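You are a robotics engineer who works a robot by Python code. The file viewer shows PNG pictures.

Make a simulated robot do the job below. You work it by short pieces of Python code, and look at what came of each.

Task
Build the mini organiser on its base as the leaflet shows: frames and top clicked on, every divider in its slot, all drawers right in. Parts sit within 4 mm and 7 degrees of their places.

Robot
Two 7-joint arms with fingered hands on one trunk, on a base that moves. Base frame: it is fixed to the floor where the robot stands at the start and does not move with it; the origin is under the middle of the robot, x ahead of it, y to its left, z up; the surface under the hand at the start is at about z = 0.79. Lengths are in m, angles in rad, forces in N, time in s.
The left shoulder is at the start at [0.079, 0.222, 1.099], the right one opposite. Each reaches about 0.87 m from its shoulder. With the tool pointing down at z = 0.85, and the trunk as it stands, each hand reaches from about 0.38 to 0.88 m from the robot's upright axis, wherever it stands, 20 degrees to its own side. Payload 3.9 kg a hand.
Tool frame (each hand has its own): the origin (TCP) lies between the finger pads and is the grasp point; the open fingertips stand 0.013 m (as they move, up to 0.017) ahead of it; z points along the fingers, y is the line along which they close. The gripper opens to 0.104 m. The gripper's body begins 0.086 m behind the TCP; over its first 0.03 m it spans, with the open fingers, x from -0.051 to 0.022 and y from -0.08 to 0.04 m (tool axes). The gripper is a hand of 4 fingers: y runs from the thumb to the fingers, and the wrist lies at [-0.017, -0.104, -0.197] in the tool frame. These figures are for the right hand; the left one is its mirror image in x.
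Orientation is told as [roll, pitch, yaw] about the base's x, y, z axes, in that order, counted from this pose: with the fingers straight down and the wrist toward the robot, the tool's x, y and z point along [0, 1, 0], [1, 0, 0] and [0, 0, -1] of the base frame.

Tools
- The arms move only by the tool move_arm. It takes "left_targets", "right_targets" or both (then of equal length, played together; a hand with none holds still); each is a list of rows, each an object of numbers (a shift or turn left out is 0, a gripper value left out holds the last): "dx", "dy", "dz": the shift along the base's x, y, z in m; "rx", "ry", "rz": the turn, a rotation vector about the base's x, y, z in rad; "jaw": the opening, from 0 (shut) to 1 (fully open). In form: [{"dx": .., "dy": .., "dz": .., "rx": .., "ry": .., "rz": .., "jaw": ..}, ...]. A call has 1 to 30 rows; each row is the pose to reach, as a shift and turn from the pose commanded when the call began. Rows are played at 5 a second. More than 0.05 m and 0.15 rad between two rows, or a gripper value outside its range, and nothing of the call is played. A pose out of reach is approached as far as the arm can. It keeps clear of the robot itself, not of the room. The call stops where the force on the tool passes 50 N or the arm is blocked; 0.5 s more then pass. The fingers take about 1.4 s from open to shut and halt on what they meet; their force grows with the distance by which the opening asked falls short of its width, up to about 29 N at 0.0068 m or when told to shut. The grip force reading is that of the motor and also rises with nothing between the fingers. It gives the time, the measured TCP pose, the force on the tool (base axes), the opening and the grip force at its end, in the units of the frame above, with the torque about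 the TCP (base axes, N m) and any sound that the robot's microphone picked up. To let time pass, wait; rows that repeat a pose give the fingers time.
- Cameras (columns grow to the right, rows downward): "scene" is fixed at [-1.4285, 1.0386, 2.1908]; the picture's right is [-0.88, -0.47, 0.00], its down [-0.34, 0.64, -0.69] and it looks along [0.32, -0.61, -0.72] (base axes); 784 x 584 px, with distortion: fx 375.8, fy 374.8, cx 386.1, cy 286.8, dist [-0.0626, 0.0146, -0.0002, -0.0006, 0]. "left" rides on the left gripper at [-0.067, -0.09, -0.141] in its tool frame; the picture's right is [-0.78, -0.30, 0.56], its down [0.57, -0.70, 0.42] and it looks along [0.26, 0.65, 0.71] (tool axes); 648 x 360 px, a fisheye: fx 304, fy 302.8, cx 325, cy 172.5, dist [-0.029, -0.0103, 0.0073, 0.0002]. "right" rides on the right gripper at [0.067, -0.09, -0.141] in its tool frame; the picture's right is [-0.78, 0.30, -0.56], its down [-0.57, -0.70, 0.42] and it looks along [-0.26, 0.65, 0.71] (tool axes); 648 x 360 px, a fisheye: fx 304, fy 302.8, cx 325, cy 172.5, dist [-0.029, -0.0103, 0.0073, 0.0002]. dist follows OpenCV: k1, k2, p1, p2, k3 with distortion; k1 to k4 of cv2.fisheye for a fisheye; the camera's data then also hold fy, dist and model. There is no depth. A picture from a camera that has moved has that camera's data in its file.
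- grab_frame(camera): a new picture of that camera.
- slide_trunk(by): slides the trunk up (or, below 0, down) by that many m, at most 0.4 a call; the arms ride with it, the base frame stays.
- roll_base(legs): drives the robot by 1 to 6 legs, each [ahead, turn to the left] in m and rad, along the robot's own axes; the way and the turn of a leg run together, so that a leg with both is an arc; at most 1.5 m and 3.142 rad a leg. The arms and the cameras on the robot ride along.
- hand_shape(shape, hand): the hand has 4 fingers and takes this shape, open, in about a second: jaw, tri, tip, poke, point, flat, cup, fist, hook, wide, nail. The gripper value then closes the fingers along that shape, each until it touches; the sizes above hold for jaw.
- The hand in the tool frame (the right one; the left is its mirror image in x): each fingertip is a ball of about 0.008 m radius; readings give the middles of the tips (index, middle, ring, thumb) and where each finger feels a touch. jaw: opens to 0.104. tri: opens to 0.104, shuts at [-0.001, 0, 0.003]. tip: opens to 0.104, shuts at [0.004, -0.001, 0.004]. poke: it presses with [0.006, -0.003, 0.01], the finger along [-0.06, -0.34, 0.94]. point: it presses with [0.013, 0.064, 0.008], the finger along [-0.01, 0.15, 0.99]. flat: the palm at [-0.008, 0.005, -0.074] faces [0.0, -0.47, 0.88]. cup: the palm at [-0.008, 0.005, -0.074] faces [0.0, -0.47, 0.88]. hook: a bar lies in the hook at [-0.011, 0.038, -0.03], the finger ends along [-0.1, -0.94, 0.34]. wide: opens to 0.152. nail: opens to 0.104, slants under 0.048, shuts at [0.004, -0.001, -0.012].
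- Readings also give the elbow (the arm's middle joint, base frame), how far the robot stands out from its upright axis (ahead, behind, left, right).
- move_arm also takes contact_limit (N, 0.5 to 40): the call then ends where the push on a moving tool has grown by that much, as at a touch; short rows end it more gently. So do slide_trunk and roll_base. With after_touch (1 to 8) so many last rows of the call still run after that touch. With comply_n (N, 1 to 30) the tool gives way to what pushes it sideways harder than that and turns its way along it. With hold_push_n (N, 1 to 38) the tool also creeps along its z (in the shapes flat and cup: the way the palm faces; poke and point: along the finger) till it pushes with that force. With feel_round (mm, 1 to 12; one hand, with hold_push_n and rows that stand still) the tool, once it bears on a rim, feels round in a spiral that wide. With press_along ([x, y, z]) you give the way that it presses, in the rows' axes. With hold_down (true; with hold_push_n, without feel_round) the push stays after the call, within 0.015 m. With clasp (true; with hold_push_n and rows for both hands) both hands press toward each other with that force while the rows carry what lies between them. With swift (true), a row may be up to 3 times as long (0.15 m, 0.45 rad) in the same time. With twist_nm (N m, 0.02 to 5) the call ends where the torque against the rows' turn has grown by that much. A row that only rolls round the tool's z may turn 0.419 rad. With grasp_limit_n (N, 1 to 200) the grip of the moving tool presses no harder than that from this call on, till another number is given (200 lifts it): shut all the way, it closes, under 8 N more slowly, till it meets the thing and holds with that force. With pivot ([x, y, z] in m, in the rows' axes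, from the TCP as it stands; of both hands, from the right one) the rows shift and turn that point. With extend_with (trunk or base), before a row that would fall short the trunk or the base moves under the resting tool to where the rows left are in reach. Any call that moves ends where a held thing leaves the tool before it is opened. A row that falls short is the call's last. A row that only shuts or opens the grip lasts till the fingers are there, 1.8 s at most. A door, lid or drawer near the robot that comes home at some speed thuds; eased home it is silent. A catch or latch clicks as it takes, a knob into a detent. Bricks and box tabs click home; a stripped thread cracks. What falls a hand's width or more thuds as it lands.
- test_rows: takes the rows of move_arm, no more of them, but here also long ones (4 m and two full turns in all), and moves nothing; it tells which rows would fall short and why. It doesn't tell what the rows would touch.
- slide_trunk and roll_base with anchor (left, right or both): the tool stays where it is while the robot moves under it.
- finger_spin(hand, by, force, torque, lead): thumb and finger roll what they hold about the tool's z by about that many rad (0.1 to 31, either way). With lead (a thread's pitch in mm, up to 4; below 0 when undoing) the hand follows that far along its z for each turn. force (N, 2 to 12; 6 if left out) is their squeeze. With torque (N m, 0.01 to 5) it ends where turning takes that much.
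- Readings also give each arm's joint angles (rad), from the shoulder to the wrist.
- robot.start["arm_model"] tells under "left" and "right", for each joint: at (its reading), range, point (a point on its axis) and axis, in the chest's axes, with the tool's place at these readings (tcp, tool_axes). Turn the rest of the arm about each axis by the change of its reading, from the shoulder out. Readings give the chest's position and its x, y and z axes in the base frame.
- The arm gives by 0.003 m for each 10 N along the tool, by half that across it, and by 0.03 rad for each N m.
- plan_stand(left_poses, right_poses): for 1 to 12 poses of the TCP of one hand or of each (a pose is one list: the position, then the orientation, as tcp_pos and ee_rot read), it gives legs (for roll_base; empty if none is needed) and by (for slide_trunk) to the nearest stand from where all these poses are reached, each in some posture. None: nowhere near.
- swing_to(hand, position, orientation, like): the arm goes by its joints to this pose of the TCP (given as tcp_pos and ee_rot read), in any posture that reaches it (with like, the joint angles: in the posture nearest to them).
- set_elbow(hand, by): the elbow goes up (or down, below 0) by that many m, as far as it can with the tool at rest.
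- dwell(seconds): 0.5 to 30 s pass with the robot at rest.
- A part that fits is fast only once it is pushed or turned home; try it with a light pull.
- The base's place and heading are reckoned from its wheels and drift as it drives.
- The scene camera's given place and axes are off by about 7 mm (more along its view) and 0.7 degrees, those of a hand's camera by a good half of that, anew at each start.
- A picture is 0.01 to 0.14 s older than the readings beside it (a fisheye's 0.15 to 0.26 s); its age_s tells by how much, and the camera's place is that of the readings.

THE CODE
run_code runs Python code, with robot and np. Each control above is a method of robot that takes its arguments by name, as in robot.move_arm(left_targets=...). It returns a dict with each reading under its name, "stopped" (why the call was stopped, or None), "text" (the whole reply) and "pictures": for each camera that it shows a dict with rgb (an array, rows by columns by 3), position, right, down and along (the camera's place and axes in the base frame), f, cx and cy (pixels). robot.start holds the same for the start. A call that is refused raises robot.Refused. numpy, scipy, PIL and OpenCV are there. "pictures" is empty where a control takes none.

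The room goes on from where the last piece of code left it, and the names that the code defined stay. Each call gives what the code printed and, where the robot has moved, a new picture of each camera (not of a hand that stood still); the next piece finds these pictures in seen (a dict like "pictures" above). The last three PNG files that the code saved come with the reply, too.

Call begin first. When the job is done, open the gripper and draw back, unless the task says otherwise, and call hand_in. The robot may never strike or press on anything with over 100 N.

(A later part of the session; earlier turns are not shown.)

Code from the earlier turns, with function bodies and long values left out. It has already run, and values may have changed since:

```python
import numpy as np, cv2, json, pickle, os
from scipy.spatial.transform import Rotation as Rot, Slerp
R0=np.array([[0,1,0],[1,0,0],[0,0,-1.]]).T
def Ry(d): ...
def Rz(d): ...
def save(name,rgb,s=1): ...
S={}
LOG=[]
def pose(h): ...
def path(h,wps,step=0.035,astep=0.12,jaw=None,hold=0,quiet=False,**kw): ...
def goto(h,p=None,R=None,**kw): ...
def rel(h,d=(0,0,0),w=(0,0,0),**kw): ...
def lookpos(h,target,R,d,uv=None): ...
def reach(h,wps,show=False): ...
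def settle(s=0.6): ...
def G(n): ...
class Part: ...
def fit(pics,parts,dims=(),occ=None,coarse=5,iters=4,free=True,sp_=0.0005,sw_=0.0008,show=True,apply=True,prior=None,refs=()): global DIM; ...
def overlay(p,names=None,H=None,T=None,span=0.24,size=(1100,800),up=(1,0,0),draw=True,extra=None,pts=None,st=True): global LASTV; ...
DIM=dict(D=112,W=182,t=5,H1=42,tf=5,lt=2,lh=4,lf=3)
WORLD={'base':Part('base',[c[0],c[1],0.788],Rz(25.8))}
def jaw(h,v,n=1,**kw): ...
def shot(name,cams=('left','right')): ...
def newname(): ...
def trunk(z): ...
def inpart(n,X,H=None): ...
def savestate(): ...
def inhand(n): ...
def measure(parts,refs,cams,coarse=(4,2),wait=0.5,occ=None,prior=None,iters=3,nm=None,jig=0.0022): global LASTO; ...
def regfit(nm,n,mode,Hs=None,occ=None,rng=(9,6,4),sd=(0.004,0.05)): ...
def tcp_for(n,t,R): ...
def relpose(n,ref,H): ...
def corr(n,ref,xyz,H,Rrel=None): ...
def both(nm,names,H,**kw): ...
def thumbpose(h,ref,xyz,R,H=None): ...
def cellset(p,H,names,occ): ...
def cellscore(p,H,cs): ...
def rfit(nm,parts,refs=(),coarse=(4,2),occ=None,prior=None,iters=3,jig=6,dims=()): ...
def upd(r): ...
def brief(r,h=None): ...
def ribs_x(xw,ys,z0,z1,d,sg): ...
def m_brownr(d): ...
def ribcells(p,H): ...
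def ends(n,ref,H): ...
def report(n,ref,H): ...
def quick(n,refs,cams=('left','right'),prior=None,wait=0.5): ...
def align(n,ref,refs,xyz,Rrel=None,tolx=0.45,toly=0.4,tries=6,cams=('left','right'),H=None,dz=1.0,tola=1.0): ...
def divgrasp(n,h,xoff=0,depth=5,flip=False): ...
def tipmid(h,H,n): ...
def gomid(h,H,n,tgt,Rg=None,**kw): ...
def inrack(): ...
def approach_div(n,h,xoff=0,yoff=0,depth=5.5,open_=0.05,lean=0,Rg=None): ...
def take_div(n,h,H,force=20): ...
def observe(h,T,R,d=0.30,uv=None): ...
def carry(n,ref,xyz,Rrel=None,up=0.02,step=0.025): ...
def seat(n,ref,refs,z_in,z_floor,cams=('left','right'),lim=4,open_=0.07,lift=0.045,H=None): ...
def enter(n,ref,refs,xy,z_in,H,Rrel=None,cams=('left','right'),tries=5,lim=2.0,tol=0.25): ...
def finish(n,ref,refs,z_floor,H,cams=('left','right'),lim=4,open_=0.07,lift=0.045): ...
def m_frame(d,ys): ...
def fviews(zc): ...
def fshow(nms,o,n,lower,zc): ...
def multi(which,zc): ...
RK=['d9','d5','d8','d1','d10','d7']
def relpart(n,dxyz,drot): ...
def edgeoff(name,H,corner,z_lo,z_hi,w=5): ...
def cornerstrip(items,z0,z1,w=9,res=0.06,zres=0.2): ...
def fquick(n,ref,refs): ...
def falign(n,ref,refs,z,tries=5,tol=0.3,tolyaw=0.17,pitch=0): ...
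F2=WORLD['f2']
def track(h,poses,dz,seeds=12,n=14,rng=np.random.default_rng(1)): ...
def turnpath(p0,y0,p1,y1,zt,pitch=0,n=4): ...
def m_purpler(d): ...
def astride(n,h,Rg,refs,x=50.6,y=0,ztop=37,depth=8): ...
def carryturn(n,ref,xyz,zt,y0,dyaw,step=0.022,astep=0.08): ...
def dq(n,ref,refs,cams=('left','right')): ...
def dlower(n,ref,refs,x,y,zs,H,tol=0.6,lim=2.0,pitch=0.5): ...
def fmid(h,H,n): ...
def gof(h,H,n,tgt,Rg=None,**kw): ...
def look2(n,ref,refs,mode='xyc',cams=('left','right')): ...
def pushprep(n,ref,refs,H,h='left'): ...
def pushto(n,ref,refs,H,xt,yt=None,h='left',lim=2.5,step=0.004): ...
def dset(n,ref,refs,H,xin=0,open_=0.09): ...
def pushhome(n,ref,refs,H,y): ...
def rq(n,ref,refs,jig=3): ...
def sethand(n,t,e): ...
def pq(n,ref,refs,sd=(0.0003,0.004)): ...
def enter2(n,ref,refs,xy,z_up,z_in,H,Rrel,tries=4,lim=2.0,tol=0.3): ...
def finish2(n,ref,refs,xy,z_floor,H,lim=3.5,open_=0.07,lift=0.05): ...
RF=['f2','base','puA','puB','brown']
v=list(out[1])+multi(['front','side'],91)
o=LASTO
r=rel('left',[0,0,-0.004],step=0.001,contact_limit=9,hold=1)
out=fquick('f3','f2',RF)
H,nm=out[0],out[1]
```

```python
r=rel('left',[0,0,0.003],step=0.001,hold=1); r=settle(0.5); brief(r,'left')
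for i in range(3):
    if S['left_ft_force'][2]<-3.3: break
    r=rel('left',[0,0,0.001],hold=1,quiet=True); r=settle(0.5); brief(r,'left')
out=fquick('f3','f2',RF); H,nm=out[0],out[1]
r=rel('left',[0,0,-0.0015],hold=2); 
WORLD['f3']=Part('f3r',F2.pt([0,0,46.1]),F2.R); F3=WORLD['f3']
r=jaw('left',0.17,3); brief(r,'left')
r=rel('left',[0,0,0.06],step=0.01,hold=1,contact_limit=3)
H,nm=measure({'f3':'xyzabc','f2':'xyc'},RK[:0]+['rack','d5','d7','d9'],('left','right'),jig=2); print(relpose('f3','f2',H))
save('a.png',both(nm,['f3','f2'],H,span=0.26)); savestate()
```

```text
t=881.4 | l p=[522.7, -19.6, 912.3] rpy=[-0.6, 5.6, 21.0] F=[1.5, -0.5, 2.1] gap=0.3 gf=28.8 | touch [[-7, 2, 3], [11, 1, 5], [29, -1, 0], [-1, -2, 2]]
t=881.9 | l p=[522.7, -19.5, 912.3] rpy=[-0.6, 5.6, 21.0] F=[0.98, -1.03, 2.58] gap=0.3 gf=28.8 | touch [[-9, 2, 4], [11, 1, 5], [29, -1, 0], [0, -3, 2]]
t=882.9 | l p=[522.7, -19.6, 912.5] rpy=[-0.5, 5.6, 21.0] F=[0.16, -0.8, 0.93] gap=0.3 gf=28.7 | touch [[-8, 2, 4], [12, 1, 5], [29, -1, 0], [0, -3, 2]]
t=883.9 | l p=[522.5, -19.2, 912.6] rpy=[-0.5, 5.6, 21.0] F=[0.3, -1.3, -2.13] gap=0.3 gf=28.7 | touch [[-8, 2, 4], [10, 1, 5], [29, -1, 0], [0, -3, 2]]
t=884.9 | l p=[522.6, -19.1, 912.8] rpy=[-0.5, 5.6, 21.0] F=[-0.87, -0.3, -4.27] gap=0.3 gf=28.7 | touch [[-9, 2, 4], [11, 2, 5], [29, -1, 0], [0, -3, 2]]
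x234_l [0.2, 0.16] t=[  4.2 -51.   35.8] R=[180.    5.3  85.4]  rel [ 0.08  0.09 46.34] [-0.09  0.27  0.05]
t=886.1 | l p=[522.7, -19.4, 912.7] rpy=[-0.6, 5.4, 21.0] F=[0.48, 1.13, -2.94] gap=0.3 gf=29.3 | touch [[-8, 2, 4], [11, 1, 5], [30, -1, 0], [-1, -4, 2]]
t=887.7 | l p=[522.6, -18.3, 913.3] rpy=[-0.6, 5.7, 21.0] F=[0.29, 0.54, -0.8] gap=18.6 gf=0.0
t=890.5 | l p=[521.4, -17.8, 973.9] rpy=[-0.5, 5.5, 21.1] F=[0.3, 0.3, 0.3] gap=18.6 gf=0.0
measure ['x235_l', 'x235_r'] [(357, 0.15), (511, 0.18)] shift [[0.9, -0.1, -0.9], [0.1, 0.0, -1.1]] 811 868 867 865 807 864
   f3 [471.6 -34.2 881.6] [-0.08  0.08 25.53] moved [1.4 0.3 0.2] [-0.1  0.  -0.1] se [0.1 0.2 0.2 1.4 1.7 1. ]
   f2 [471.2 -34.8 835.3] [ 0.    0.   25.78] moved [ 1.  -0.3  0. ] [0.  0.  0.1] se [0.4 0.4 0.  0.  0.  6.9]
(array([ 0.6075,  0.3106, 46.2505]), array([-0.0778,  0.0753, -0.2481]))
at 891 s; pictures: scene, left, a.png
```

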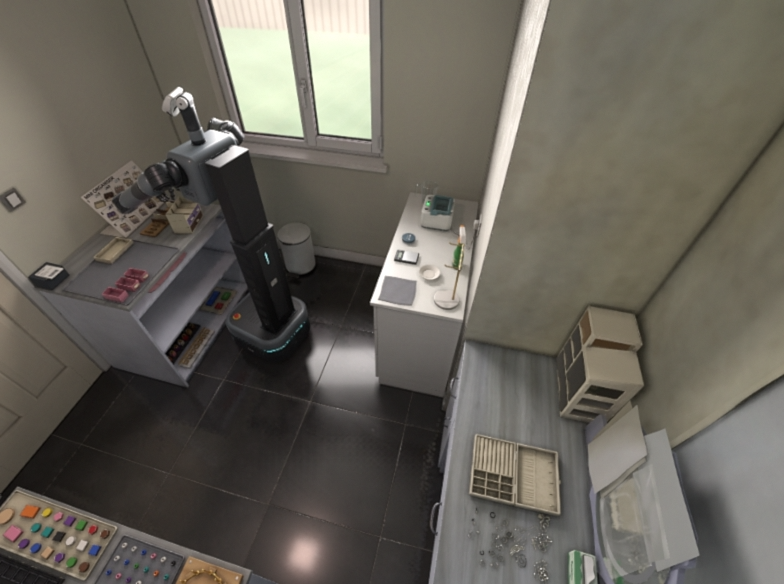

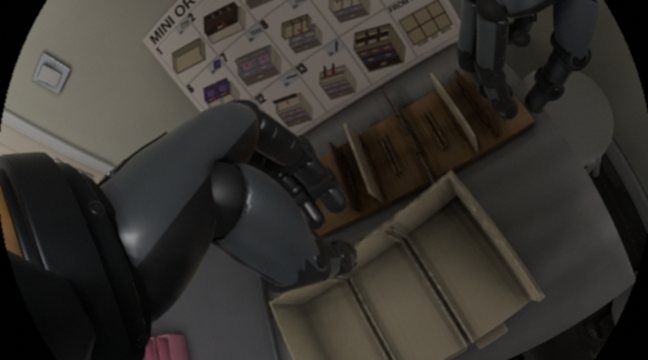

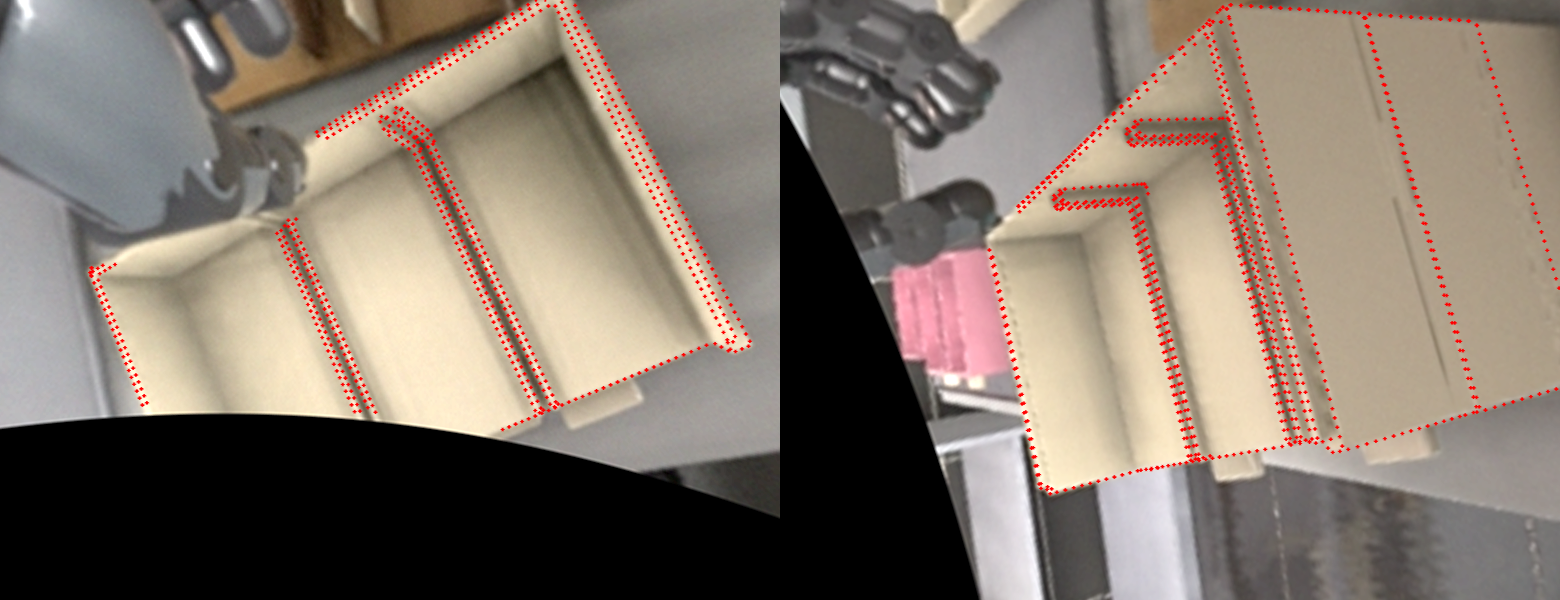

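```python
WORLD['f2']=Part('f2r',[0.4702,-0.0345,0.8353],Rz(25.67)); F2=WORLD['f2']; WORLD['f3']=Part('f3r',F2.pt([0,0,46.2]),F2.R); F3=WORLD['f3']
nms=[]; rel('left',[0,0,0.02],quiet=True,jaw=0.05)
for yaw,pit,T,d in [(25.6,-8,[15,-25,15],0.27),(25.6,-8,[15,30,15],0.27),(-10,-12,[20,0,15],0.28)]:
    R=Rz(yaw)@Ry(pit)@R0; po=lookpos('left',F3.pt(T),R,d,(440,165)); print(inpart('f3',po))
    if inpart('f3',po)[2]<75 or not reach('left',[(po,R)]): continue
    goto('left',po,R,quiet=True,hold=1); settle(0.9); nms+=shot(newname(),('left',))
nms+=shot(newname(),('right',))
o=fit(nms,{'f3':'xyzc'},dims=('fs',),refs=['f2','base','puA','puB'],coarse=3,iters=5,sp_=0.001,sw_=0.0013,apply=False)
o=fit(nms,{},dims=('fs','fc','frh'),refs=['f3','f2','base','puA','puB'],coarse=3,iters=5,sp_=0.001,sw_=0.0013,apply=False)
save('b.png',np.hstack([overlay(n,['f3'],H=o['H'][i],size=(850,850),span=0.14,T=F3.pt([0,0,15]),up=F3.R[:,0]) for i,n in enumerate(nms[:2])]))
```

```text
[-44.8529  57.4593  98.8237]
[-44.8529 112.4593  98.8237]
[  9.5314 109.6114 101.7798]
f3 f3r t=[470.2 -34.4 881.5] rpy=[ 0.    0.   25.56] d [ 0.   0.1 -0.   0.   0.  -1.9] se [0.1 0.1 0.1 0.  0.  0.6]
{'fs': '29.48+-0.02'}
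pics [(347, 0.13), (385, 0.12), (432, 0.15), (401, 0.17)] hand shift [2.5, 1.4, 2.9, 1.8]
{'fs': '29.47+-0.02', 'fc': '2.61+-0.02', 'frh': '5.13+-0.06'}
pics [(347, 0.13), (383, 0.13), (430, 0.15), (398, 0.16)] hand shift [2.6, 1.5, 3.0, 1.7]
at 899 s; pictures: scene, left, b.png
```

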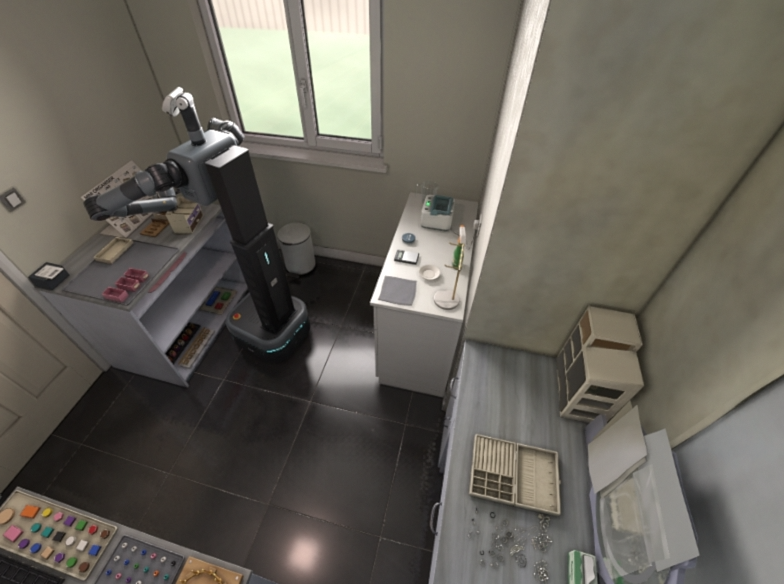

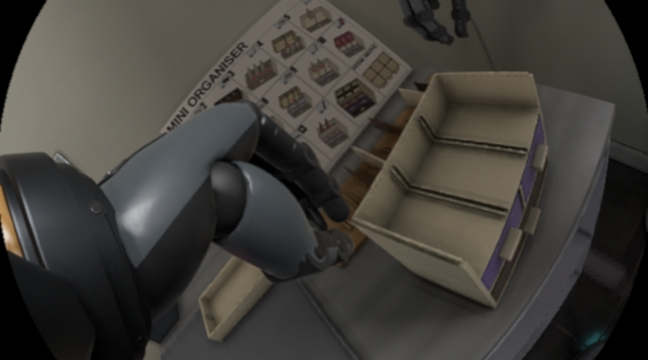

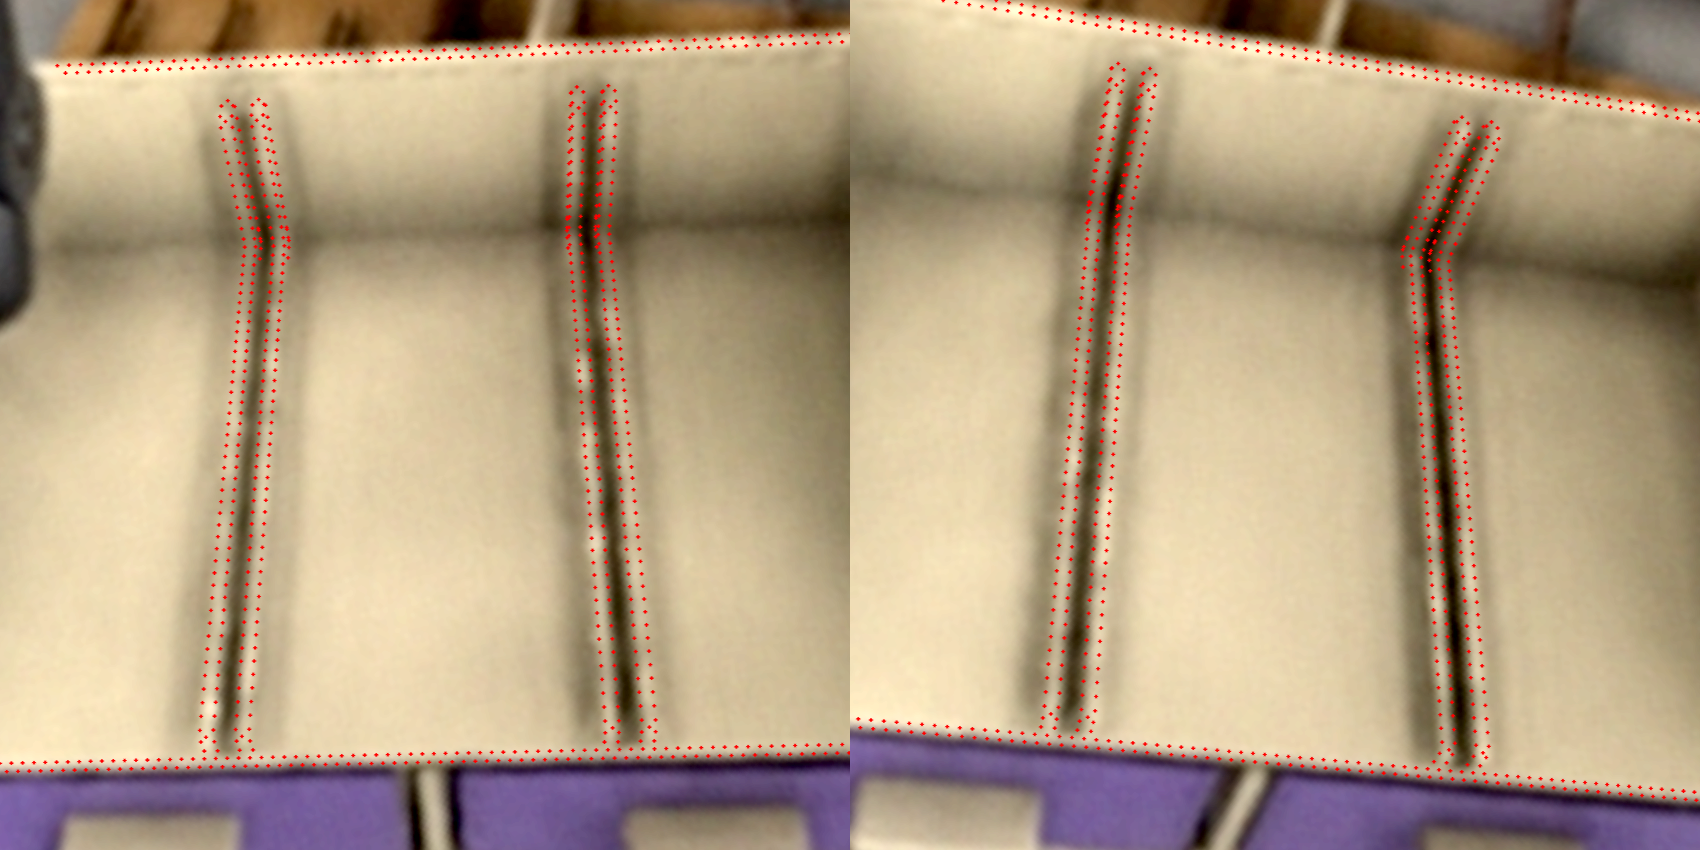

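```python
DIM['fs']=29.48; WORLD['f3']=Part('f3r',F2.pt([0,0.05,46.2]),F2.R@Rz(-0.08)); F3=WORLD['f3']; savestate()
for n in ('d5','d9','d10','d7','d4'):
    pg,Rg=divgrasp(n,'left',0)
    print(n,[(dz,[float(a[0]) for a in track('left',[(pg,Rg),(pg+[0,0,0.08],Rg)],dz,seeds=8)[:1]]) for dz in (0.04,0.08,0.12)])
rel('right',[0.0,-0.05,0.13],quiet=True); wps=[([0.47,0.12,1.07],Rz(-40)@R0),([0.55,0.12,1.06],Rz(-70)@R0)]; assert reach('left',wps); path('left',wps,quiet=True)
trunk(0.12); r=upd(robot.hand_shape(shape='tri',hand='left')); r=jaw('left',0.05,2,grasp_limit_n=20); brief(r)
H,nm,refs=approach_div('d5','left',0,0,6.5,open_=0.06)
print(S['left_joint angles'])
save('a.png',overlay(nm,refs,H=H,span=0.2,size=(900,700)))
```

```text
d5 [(0.04, [1.018]), (0.08, [0.997]), (0.12, [0.775])]
d9 [(0.04, [0.626]), (0.08, [0.498]), (0.12, [])]
d10 [(0.04, []), (0.08, []), (0.12, [])]
d7 [(0.04, [0.887]), (0.08, [0.753]), (0.12, [0.732])]
d4 [(0.04, [0.864]), (0.08, [0.989]), (0.12, [0.912])]
trunk [-0.0, 0.001, 1.2127] None
t=908.5 | l p=[549.5, 117.3, 933.7] rpy=[-0.1, 0.2, -70.0] F=[0.03, 0.05, -0.01] gap=6.6 gf=0.1 | r p=[596.8, -209.3, 936.5] rpy=[13.7, -12.0, 78.2] F=[-0.02, 0.09, 0.06] gap=7.3 gf=0.2
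locate x240_l 354 rms 0.16 shift [ 2.1 -1.7  0.2] [ 0.08  0.04 -0.02] 128 128
locate x241_l 377 rms 0.19 shift [ 0.5 -0.2 -1.1] [ 0.    0.03 -0.08] 144 144
  mid [-0.6279  0.1851 47.403 ] gap 0.0047
t=915.4 | l p=[646.4, 18.0, 838.2] rpy=[-0.1, 0.1, -76.6] F=[-0.3, -0.1, 0.8] gap=4.7 gf=0.0
locate x242_l 366 rms 0.23 shift [ 1.6 -0.1 -0.8] [ 0.08  0.11 -0.04] 141 141
  mid [ 0.9984 -0.1302 33.4035]
[1.354, 0.599, -1.581, 1.159, 2.114, -0.677, -0.829]
at 916 s; pictures: scene, right, left, a.png
```

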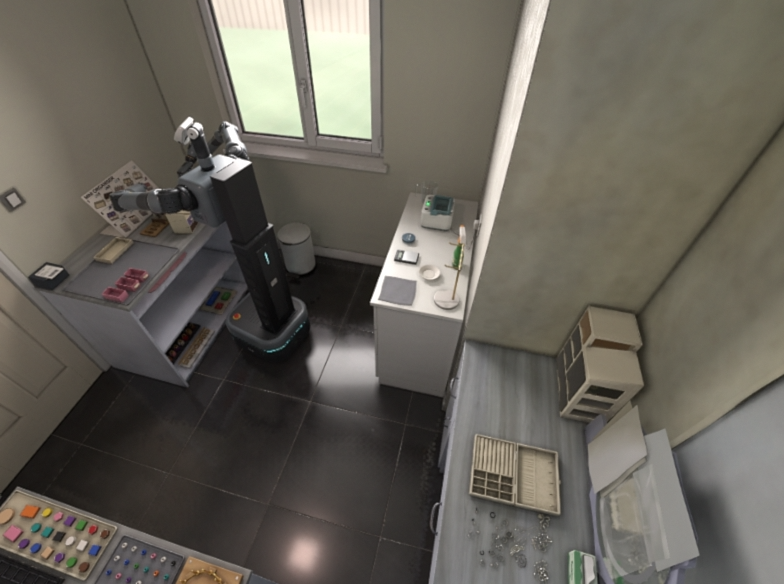

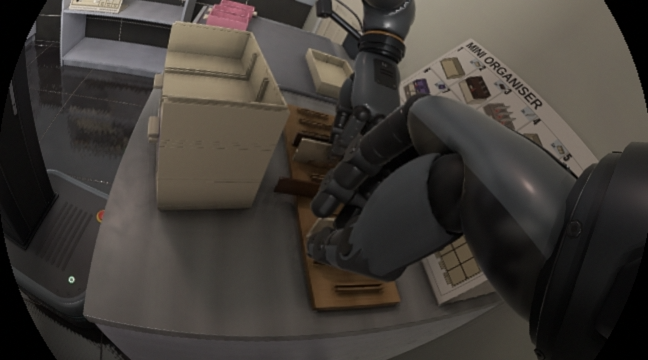

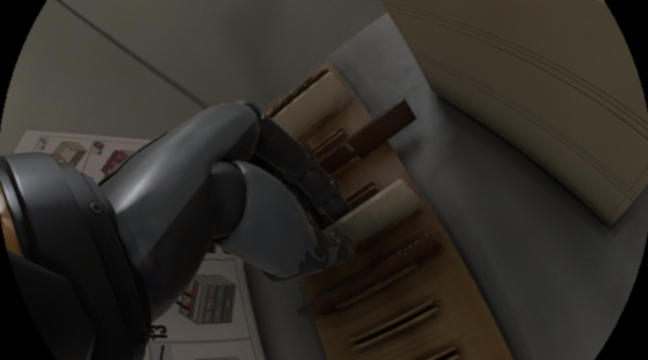

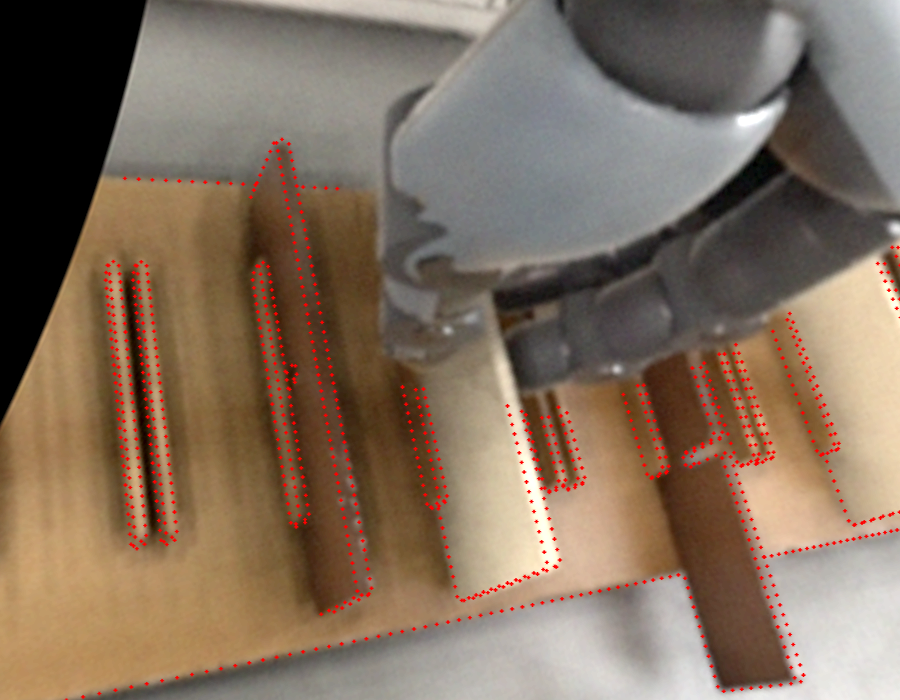

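```python
ok=take_div('d5','left',H)
def to_groove(n,y):
    global RF
    rel('left',[-0.01,0,0.035],quiet=True); trunk(0.18)
    carry(n,'f3',[-4,y,58],up=0.015); print(S['left_joint angles'])
    Ro=Rz(100)@Ry(-8)@R0; po=lookpos('right',F3.pt([0,y-5,45]),Ro,0.31,(215,160)); print(inpart('f3',po))
    p0,Rn=pose('right'); wps=[([p0[0],p0[1],max(p0[2],po[2])],Rn),(po,Ro)]; assert reach('right',wps); path('right',wps,hold=1,quiet=True); settle(0.6)
    WORLD[n].R=Rot.from_euler('xyz',[-176.5,0.3,-4],degrees=True).as_matrix(); WORLD[n].t[1]=-0.002
    H,nm=measure({n:'xyzabc'},RF,('left','right')); report(n,'f3',H); print(inhand(n)); return H,nm
RF=['f3','f2','base','puA','puB']
if ok:
    H,nm=to_groove('d5',29.48)
    save('a.png',both(nm,['d5','f3'],H,span=0.2))
```

```text
t=917.3 | l p=[646.4, 17.9, 838.1] rpy=[-0.1, 0.1, -76.6] F=[0.05, -0.03, 0.36] gap=0.3 gf=9.5 | touch [[-8, 3, 4], [12, 1, 4], None, [0, -1, 4]]
t=918.5 | l p=[645.1, 16.9, 851.6] rpy=[-0.1, 0.1, -76.6] F=[-0.3, -0.6, -0.2] gap=0.3 gf=9.7 | touch [[-8, 3, 4], [11, 1, 3], None, [0, -1, 3]]
t=920.2 | l p=[646.9, 16.8, 896.8] rpy=[-0.1, 0.1, -76.6] F=[-0.19, -0.28, 0.14] gap=0.3 gf=19.8 | touch [[-8, 2, 4], [11, 2, 2], None, [0, -1, 3]]
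trunk [0.0017, -0.0007, 1.2753] None
t=924.7 | l p=[453.8, -10.4, 976.2] rpy=[-0.5, 0.0, -64.9] F=[-1.3, -0.2, -0.5] gap=0.3 gf=20.2 | touch [[-8, 2, 3], [11, 1, 3], None, [0, -2, 3]]
[1.6, 1.038, -1.941, 2.224, 0.85, -0.422, 0.805]
[ 55.7196 -84.6943 156.8264]
measure ['x243_l', 'x243_r'] [(344, 0.12), (388, 0.11)] shift [[-0.9, 0.0, -1.4], [-1.5, -0.2, -1.1]] 623 615 609 604 623 623 623 623 623 623
   d5 [452.8  -7.9 940.5] [ 4.19 -0.56 26.71] moved [ 0.1 -0.4 -0.8] [0.6 0.6 2.4] se [0.2 0.3 0.2 6.9 5.3 4.7]
   rel [-4.22 31.52 59.  ] [ 4.19 -0.56  1.12] ends [-56.   30.5  58.5] [47.56 32.53 59.51]
t=[-0.2 -2.4 36. ] R=[-175.9    1.    -1.6]
at 928 s; pictures: scene, right, left, a.png
```

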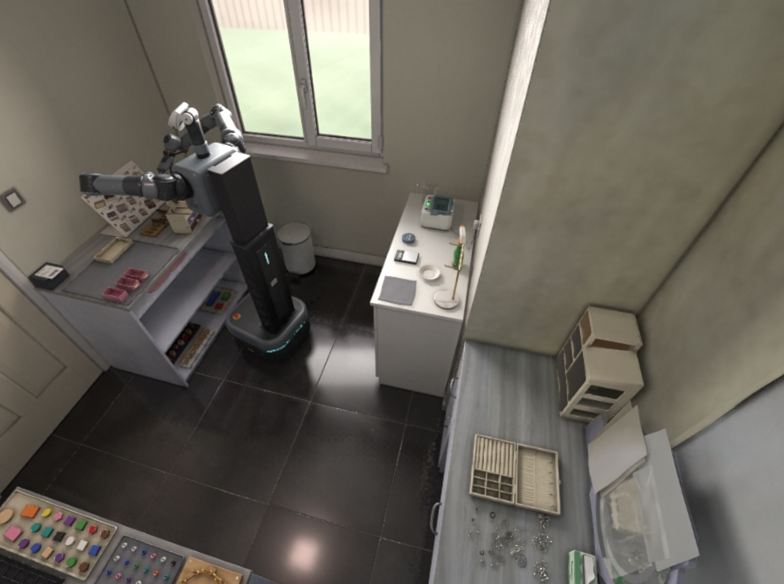

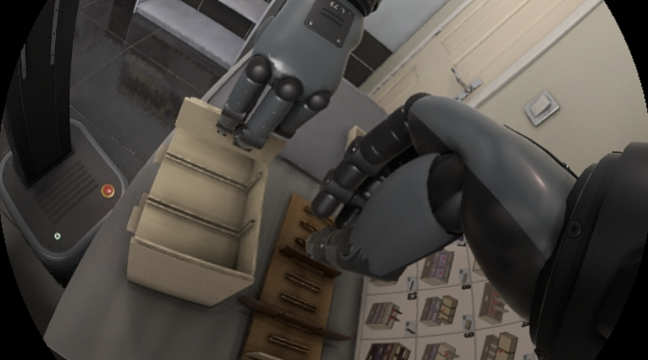

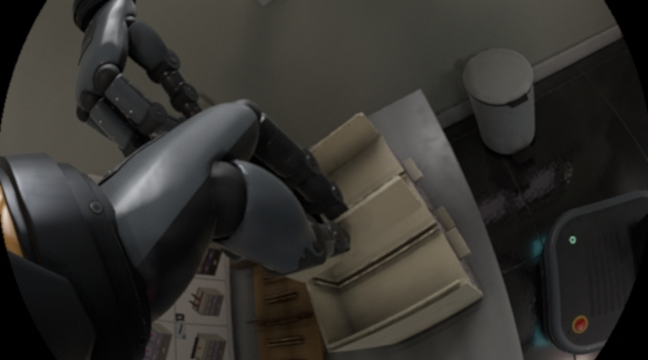

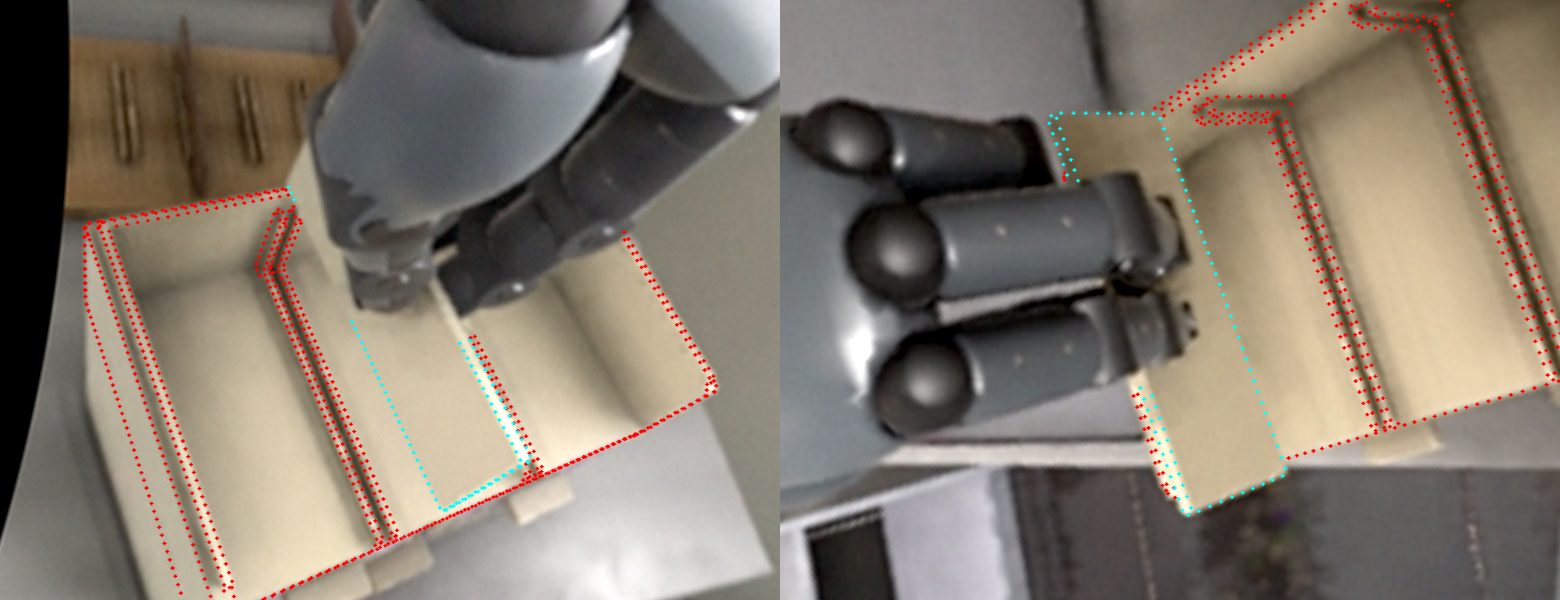

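```python
def part_in1(n,y,H):
    Rr=Ry(2.5)
    d,w=corr(n,'f3',[-5.0,y,57],H,Rr); rel('left',d,w,step=0.004,hold=1,quiet=True); H,nm,t,a,E=rq(n,'f3',RF)
    d,w=corr(n,'f3',[-4.6,y,48],H,Rr); r=rel('left',d,w,step=0.004,contact_limit=2.5,hold=1,quiet=True); H,nm,t,a,E=pq(n,'f3',RF,sd=(0.0006,0.01))
    return enter2(n,'f3',RF,[-4.6,y],48,33,H,Rr,tries=2)
ok,H,nm=part_in1('d5',29.48,H); print(ok)
save('a.png',both(nm,['d5','f3'],H,span=0.16))
```

```text
measure ['x244_l', 'x244_r'] [(347, 0.13), (390, 0.11)] shift [[-0.3, -0.8, -1.3], [-1.7, -0.6, -1.4]] 615 615 603 603 596 594 603
   d5 [453.9  -9.4 938.6] [ 0.36  1.84 25.88] moved [ 0.2 -0.1 -0. ] [ 0.1  0.2 -0.1] se [0.2 0.2 0.2 5.  4.6 4.2]
    t=[ 0.  -2.5 35.9] R=[-175.8    1.2   -1.7]
   rel [-3.89 29.61 57.09] [0.36 1.84 0.29] ends [-55.65  29.35  58.75] [47.88 29.88 55.42]
measure ['x245_l', 'x245_r'] [(367, 0.13), (390, 0.12)] shift [[-0.8, -1.5, -1.3], [-1.8, -0.3, -1.3]] 591 591 571 571
   d5 [452.7 -11.1 929.5] [-0.2   2.87 25.81] moved [ 0.1 -0.  -0. ] [-0.  -0.1  0. ] se [0.2 0.2 0.2 4.6 4.3 4.3]
    t=[ 0.2 -2.5 35.9] R=[-175.8    1.1   -1.7] F [1.0, -0.3, 0.1]   rel [-5.65 28.55 48.01] [-0.2   2.87  0.22] ends [-57.38  28.35  50.6 ] [46.07 28.75 45.42]
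measure ['x246_l', 'x246_r'] [(380, 0.13), (389, 0.12)] shift [[-0.8, -0.2, -1.2], [-1.6, -0.4, -1.4]] 591 591 583 583
   d5 [452.7 -10.  928.3] [-0.22  2.61 25.24] moved [-0.3  0.  -0.1] [-0.1 -0.1  0. ] se [0.2 0.2 0.2 3.1 2.9 2.9]
    t=[-0.1 -2.5 35.8] R=[-175.8    0.9   -1.6] F [-0.4, -1.2, -0.9]   rel [-5.19 29.56 46.83] [-0.22  2.61 -0.35] ends [-56.93  29.88  49.19] [46.54 29.25 44.48]
measure ['x247_l', 'x247_r'] [(368, 0.12), (381, 0.12)] shift [[-0.7, -0.3, -1.4], [-1.7, -0.4, -1.3]] 614 614 608 608
   d5 [452.5 -10.7 915.9] [-0.42  2.59 25.3 ] moved [-0.1  0.1  0.2] [-0.2  0.  -0. ] se [0.2 0.3 0.3 7.6 5.7 6. ]
    t=[-0.3 -2.5 36.1] R=[-176.1    0.9   -1.6] F [-0.4, 0.5, -0.1]   rel [-5.66 29.1  34.42] [-0.42  2.59 -0.29] ends [-57.4   29.36  36.76] [46.08 28.84 32.08]
partly in
False
at 933 s; pictures: scene, left, a.png
```

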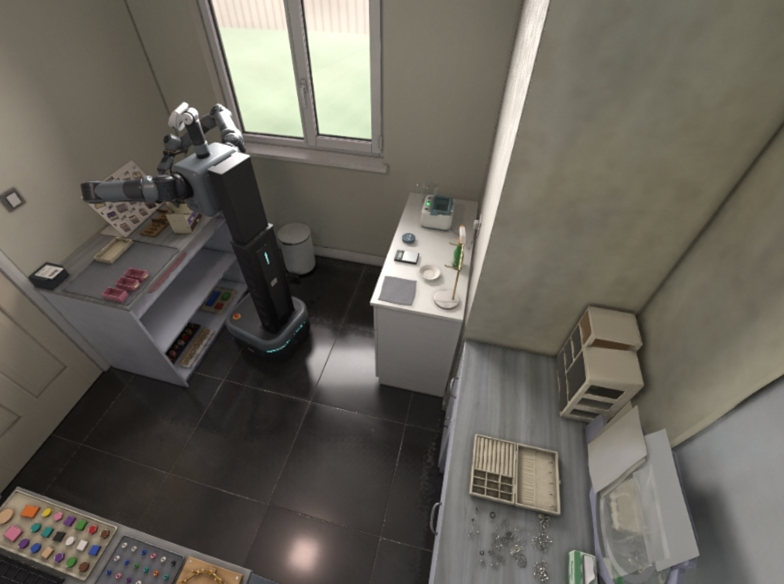

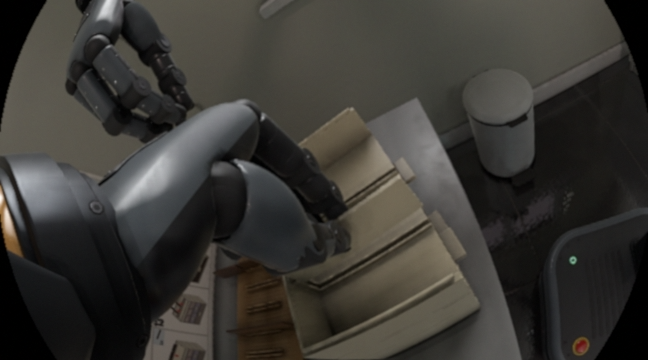

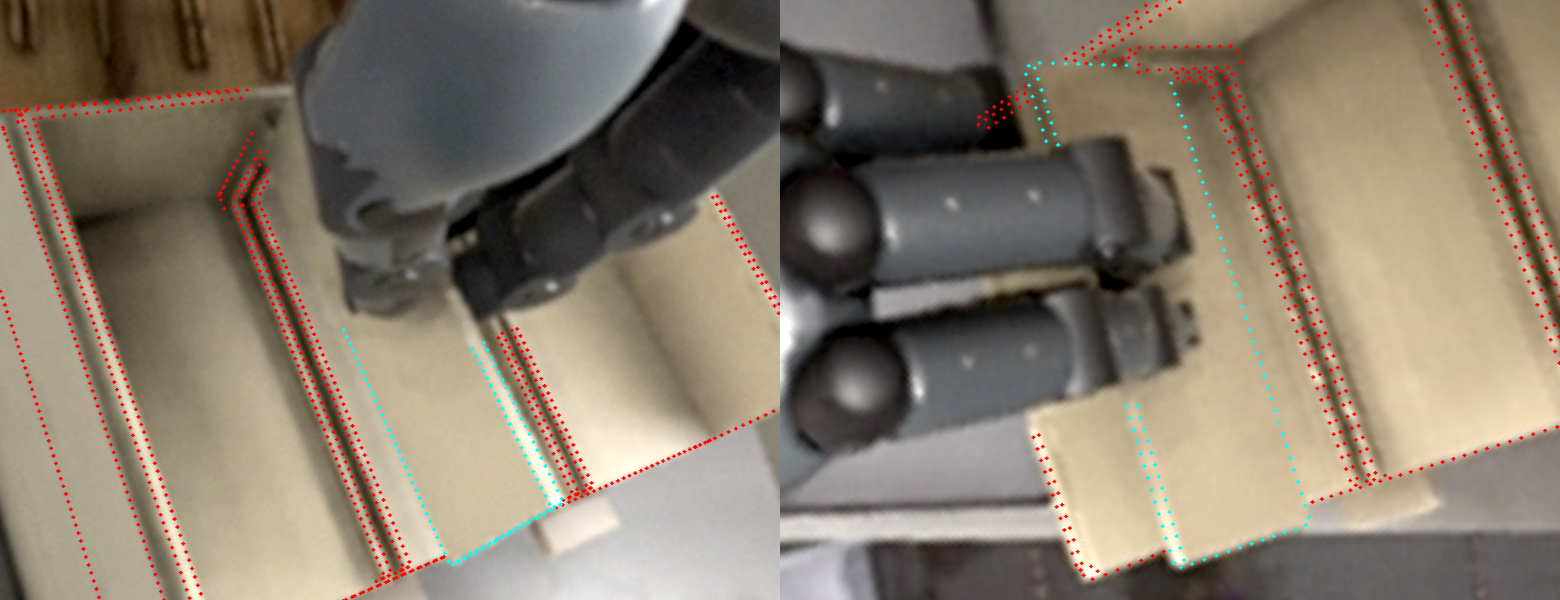

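```python
def part_in2(n,y,H):
    Rr=Ry(2.5)
    d,w=corr(n,'f3',[-4.3,y,17],H,Rr); r=rel('left',d,w,step=0.004,contact_limit=2.5,hold=1,quiet=True); H,nm,t,a,E=pq(n,'f3',RF,sd=(0.0006,0.01))
    if r['stopped']: return False,H,nm
    d,w=corr(n,'f3',[-4.0,y,10],H,Rr); r=rel('left',d,w,step=0.002,contact_limit=2.5,hold=1,quiet=True); H,nm,t,a,E=pq(n,'f3',RF,sd=(0.0006,0.01))
    if E[1,2]>11: return False,H,nm
    d,w=corr(n,'f3',[-3.0,y,8.0],H,np.eye(3)); r=rel('left',d,w,step=0.002,astep=0.015,contact_limit=3,hold=1,quiet=True); H,nm,t,a,E=pq(n,'f3',RF,sd=(0.0006,0.01))
    ok,H,nm=finish2(n,'f3',RF,[-3.0,y],7.2,H)
    if ok:
        t,a=relpose(n,'f3',H); WORLD[n]=Part('pa',F3.pt([t[0],y,7.4]),F3.R)
        H,nm=measure({n:'xyz'},RF,('left','right'),jig=0); report(n,'f3',H); WORLD[n]=Part('pa',F3.pt([t[0],y,7.4]),F3.R); savestate()
    return ok,H,nm
ok,H,nm=part_in2('d5',29.48,H); print(ok)
save('a.png',both(nm,['d5','f3'],H,span=0.16))
```

```text
measure ['x248_l', 'x248_r'] [(385, 0.14), (344, 0.12)] shift [[-0.3, -0.7, -0.3], [-1.7, -0.6, -1.2]] 590 590 584 584
   d5 [453.2  -8.1 898.4] [ 1.07  2.87 25.58] moved [ 0. -1.  0.] [ 0.9 -0.3  0.2] se [0.5 0.1 0.2 3.  5.4 4. ]
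    t=[-0.3 -3.4 36.1] R=[-175.1    0.7   -1.5] F [-0.2, -0.8, 0.1]   rel [-3.94 31.1  16.88] [ 1.07  2.87 -0.01] ends [-55.67  31.11  19.47] [47.79 31.09 14.29]
measure ['x249_l', 'x249_r'] [(383, 0.15), (354, 0.12)] shift [[-0.8, -0.3, -0.7], [-1.7, -0.4, -1.3]] 560 560 555 555
   d5 [453.3  -9.5 890.7] [ 0.21  1.89 25.76] moved [0.1 0.1 0.3] [ 0.1  0.3 -0.1] se [0.6 0.4 0.3 8.5 6.6 5.5]
    t=[-0.2 -3.3 36.3] R=[-175.     1.    -1.6] F [1.5, 0.0, -0.3]   rel [-4.43 29.82  9.25] [0.21 1.89 0.17] ends [-56.19  29.66  10.95] [47.34 29.98  7.54]
measure ['x250_l', 'x250_r'] [(368, 0.15), (352, 0.12)] shift [[-0.9, -1.9, -1.8], [-1.7, -0.4, -1.4]] 574 574 567 567
   d5 [455.1  -9.2 890. ] [-0.21  0.32 25.9 ] moved [ 0.  -0.1 -0.5] [-0.1  0.  -0.1] se [0.5 0.4 0.2 8.5 5.7 4.9]
    t=[-0.1 -3.4 35.9] R=[-175.1    1.1   -1.7] F [-0.5, 0.7, -0.1]   rel [-2.7  29.32  8.46] [-0.21  0.32  0.31] ends [-54.49  29.04   8.76] [49.09 29.6   8.17]
t=939.6 | STOP: stopped in row 2 (left hand): the force on the tool changed by as much as was asked; the commanded pose now li | l p=[456.8, -8.6, 926.4] rpy=[-1.1, -5.2, -65.9] F=[-0.3, 0.6, 0.9] gap=0.3 gf=20.0 | touch [[-8, 1, 3], [12, 0, 3], None, [0, -1, 3]]
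measure ['x251_l', 'x251_r'] [(368, 0.15), (350, 0.12)] shift [[-1.6, -1.0, -1.1], [-1.8, -0.4, -1.4]] 570 570 565 564
   d5 [454.9  -9.  889.7] [-0.25 -0.33 26.25] moved [ 0.1 -0.1 -0.2] [-0.   0.6 -0.3] se [0.6 0.3 0.2 8.4 4.4 4.1]
    t=[-0.  -3.5 35.7] R=[-175.1    1.7   -2. ] F [-0.3, 0.7, 1.2]   rel [-2.82 29.55  8.21] [-0.25 -0.33  0.66] ends [-54.61  28.95   7.91] [48.96 30.14  8.5 ]
t=944.2 | l p=[455.6, -8.1, 976.7] rpy=[-1.3, -5.3, -66.0] F=[1.2, 0.0, -0.4] gap=6.7 gf=0.1
measure ['x252_l', 'x252_r'] [(347, 0.14), (388, 0.12)] shift [[-0.6, -0.9, -1.3], [-1.7, -0.4, -1.4]] 592 592 575 575
   d5 [451.1 -11.  889.5] [ 0.    0.   25.59] moved [-3.8 -2.   0.6] [0. 0. 0.] se [0.3 0.1 0.1 0.  0.  0. ]
   rel [-7.1  29.35  8.03] [0. 0. 0.] ends [-58.89  29.35   8.03] [44.7  29.35  8.03]
True
at 945 s; pictures: scene, left, a.png
```

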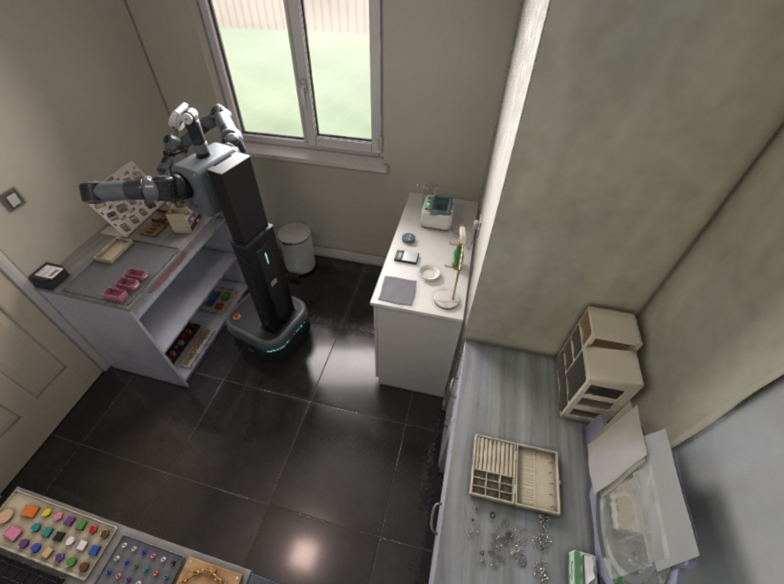

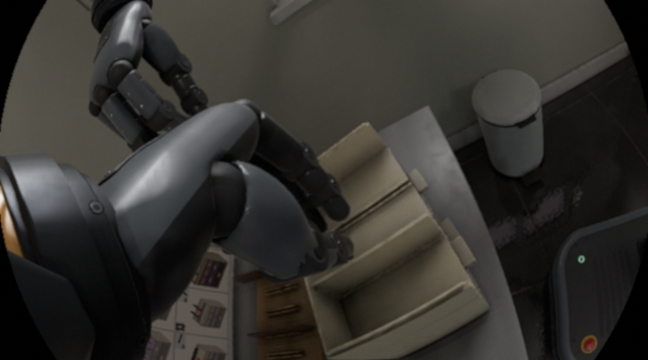

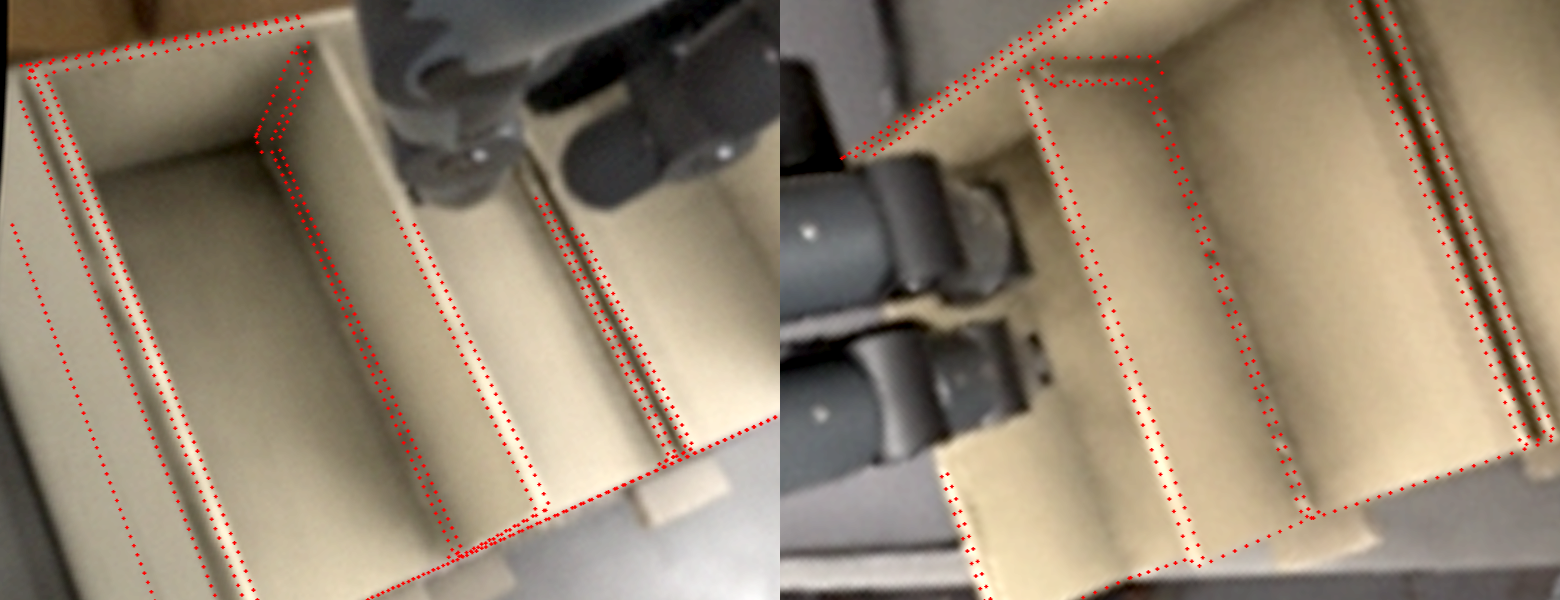

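```python
wps=[([0.56,-0.2,1.06],Rz(90)@Ry(-8)@R0),([0.50,-0.36,1.07],Rz(70)@Ry(-8)@R0)]; assert reach('right',wps); path('right',wps,quiet=True)
pg,Rg=divgrasp('d9','left',0)
wps=[(pose('left')[0]+[0,0,0.04],pose('left')[1]),([0.64,-0.07,1.05],Rg)]; assert reach('left',wps); path('left',wps,quiet=True,jaw=0.06); trunk(0.06)
H,nm,refs=approach_div('d9','left',0,0,6.5,open_=0.06)
print(S['left_joint angles'],S['left_elbow'])
save('a.png',overlay(nm,refs,H=H,span=0.2,size=(900,700)))
```

```text
trunk [-0.0007, 0.0008, 1.1565] None
locate x253_l 239 rms 0.17 shift [0.3 0.2 0. ] [ 0.05 -0.02  0.11] 126 126
locate x254_l 250 rms 0.23 shift [ 0.8  0.2 -0.9] [0.03 0.05 0.01] 116 116
  mid [ 0.8615  0.061  47.865 ] gap 0.006
t=957.4 | l p=[675.4, -105.0, 837.5] rpy=[0.0, 0.2, -76.4] F=[-0.2, 0.4, -0.7] gap=6.0 gf=0.0
locate x255_l 355 rms 0.22 shift [ 1.4 -1.2  0.1] [ 0.   -0.    0.08] 122 122
  mid [-0.038   0.2278 33.5244]
[1.45, 0.19, -1.422, 0.7, 2.014, -0.85, -0.756] [0.3727, 0.1671, 1.1259]
at 958 s; pictures: scene, right, left, a.png
```

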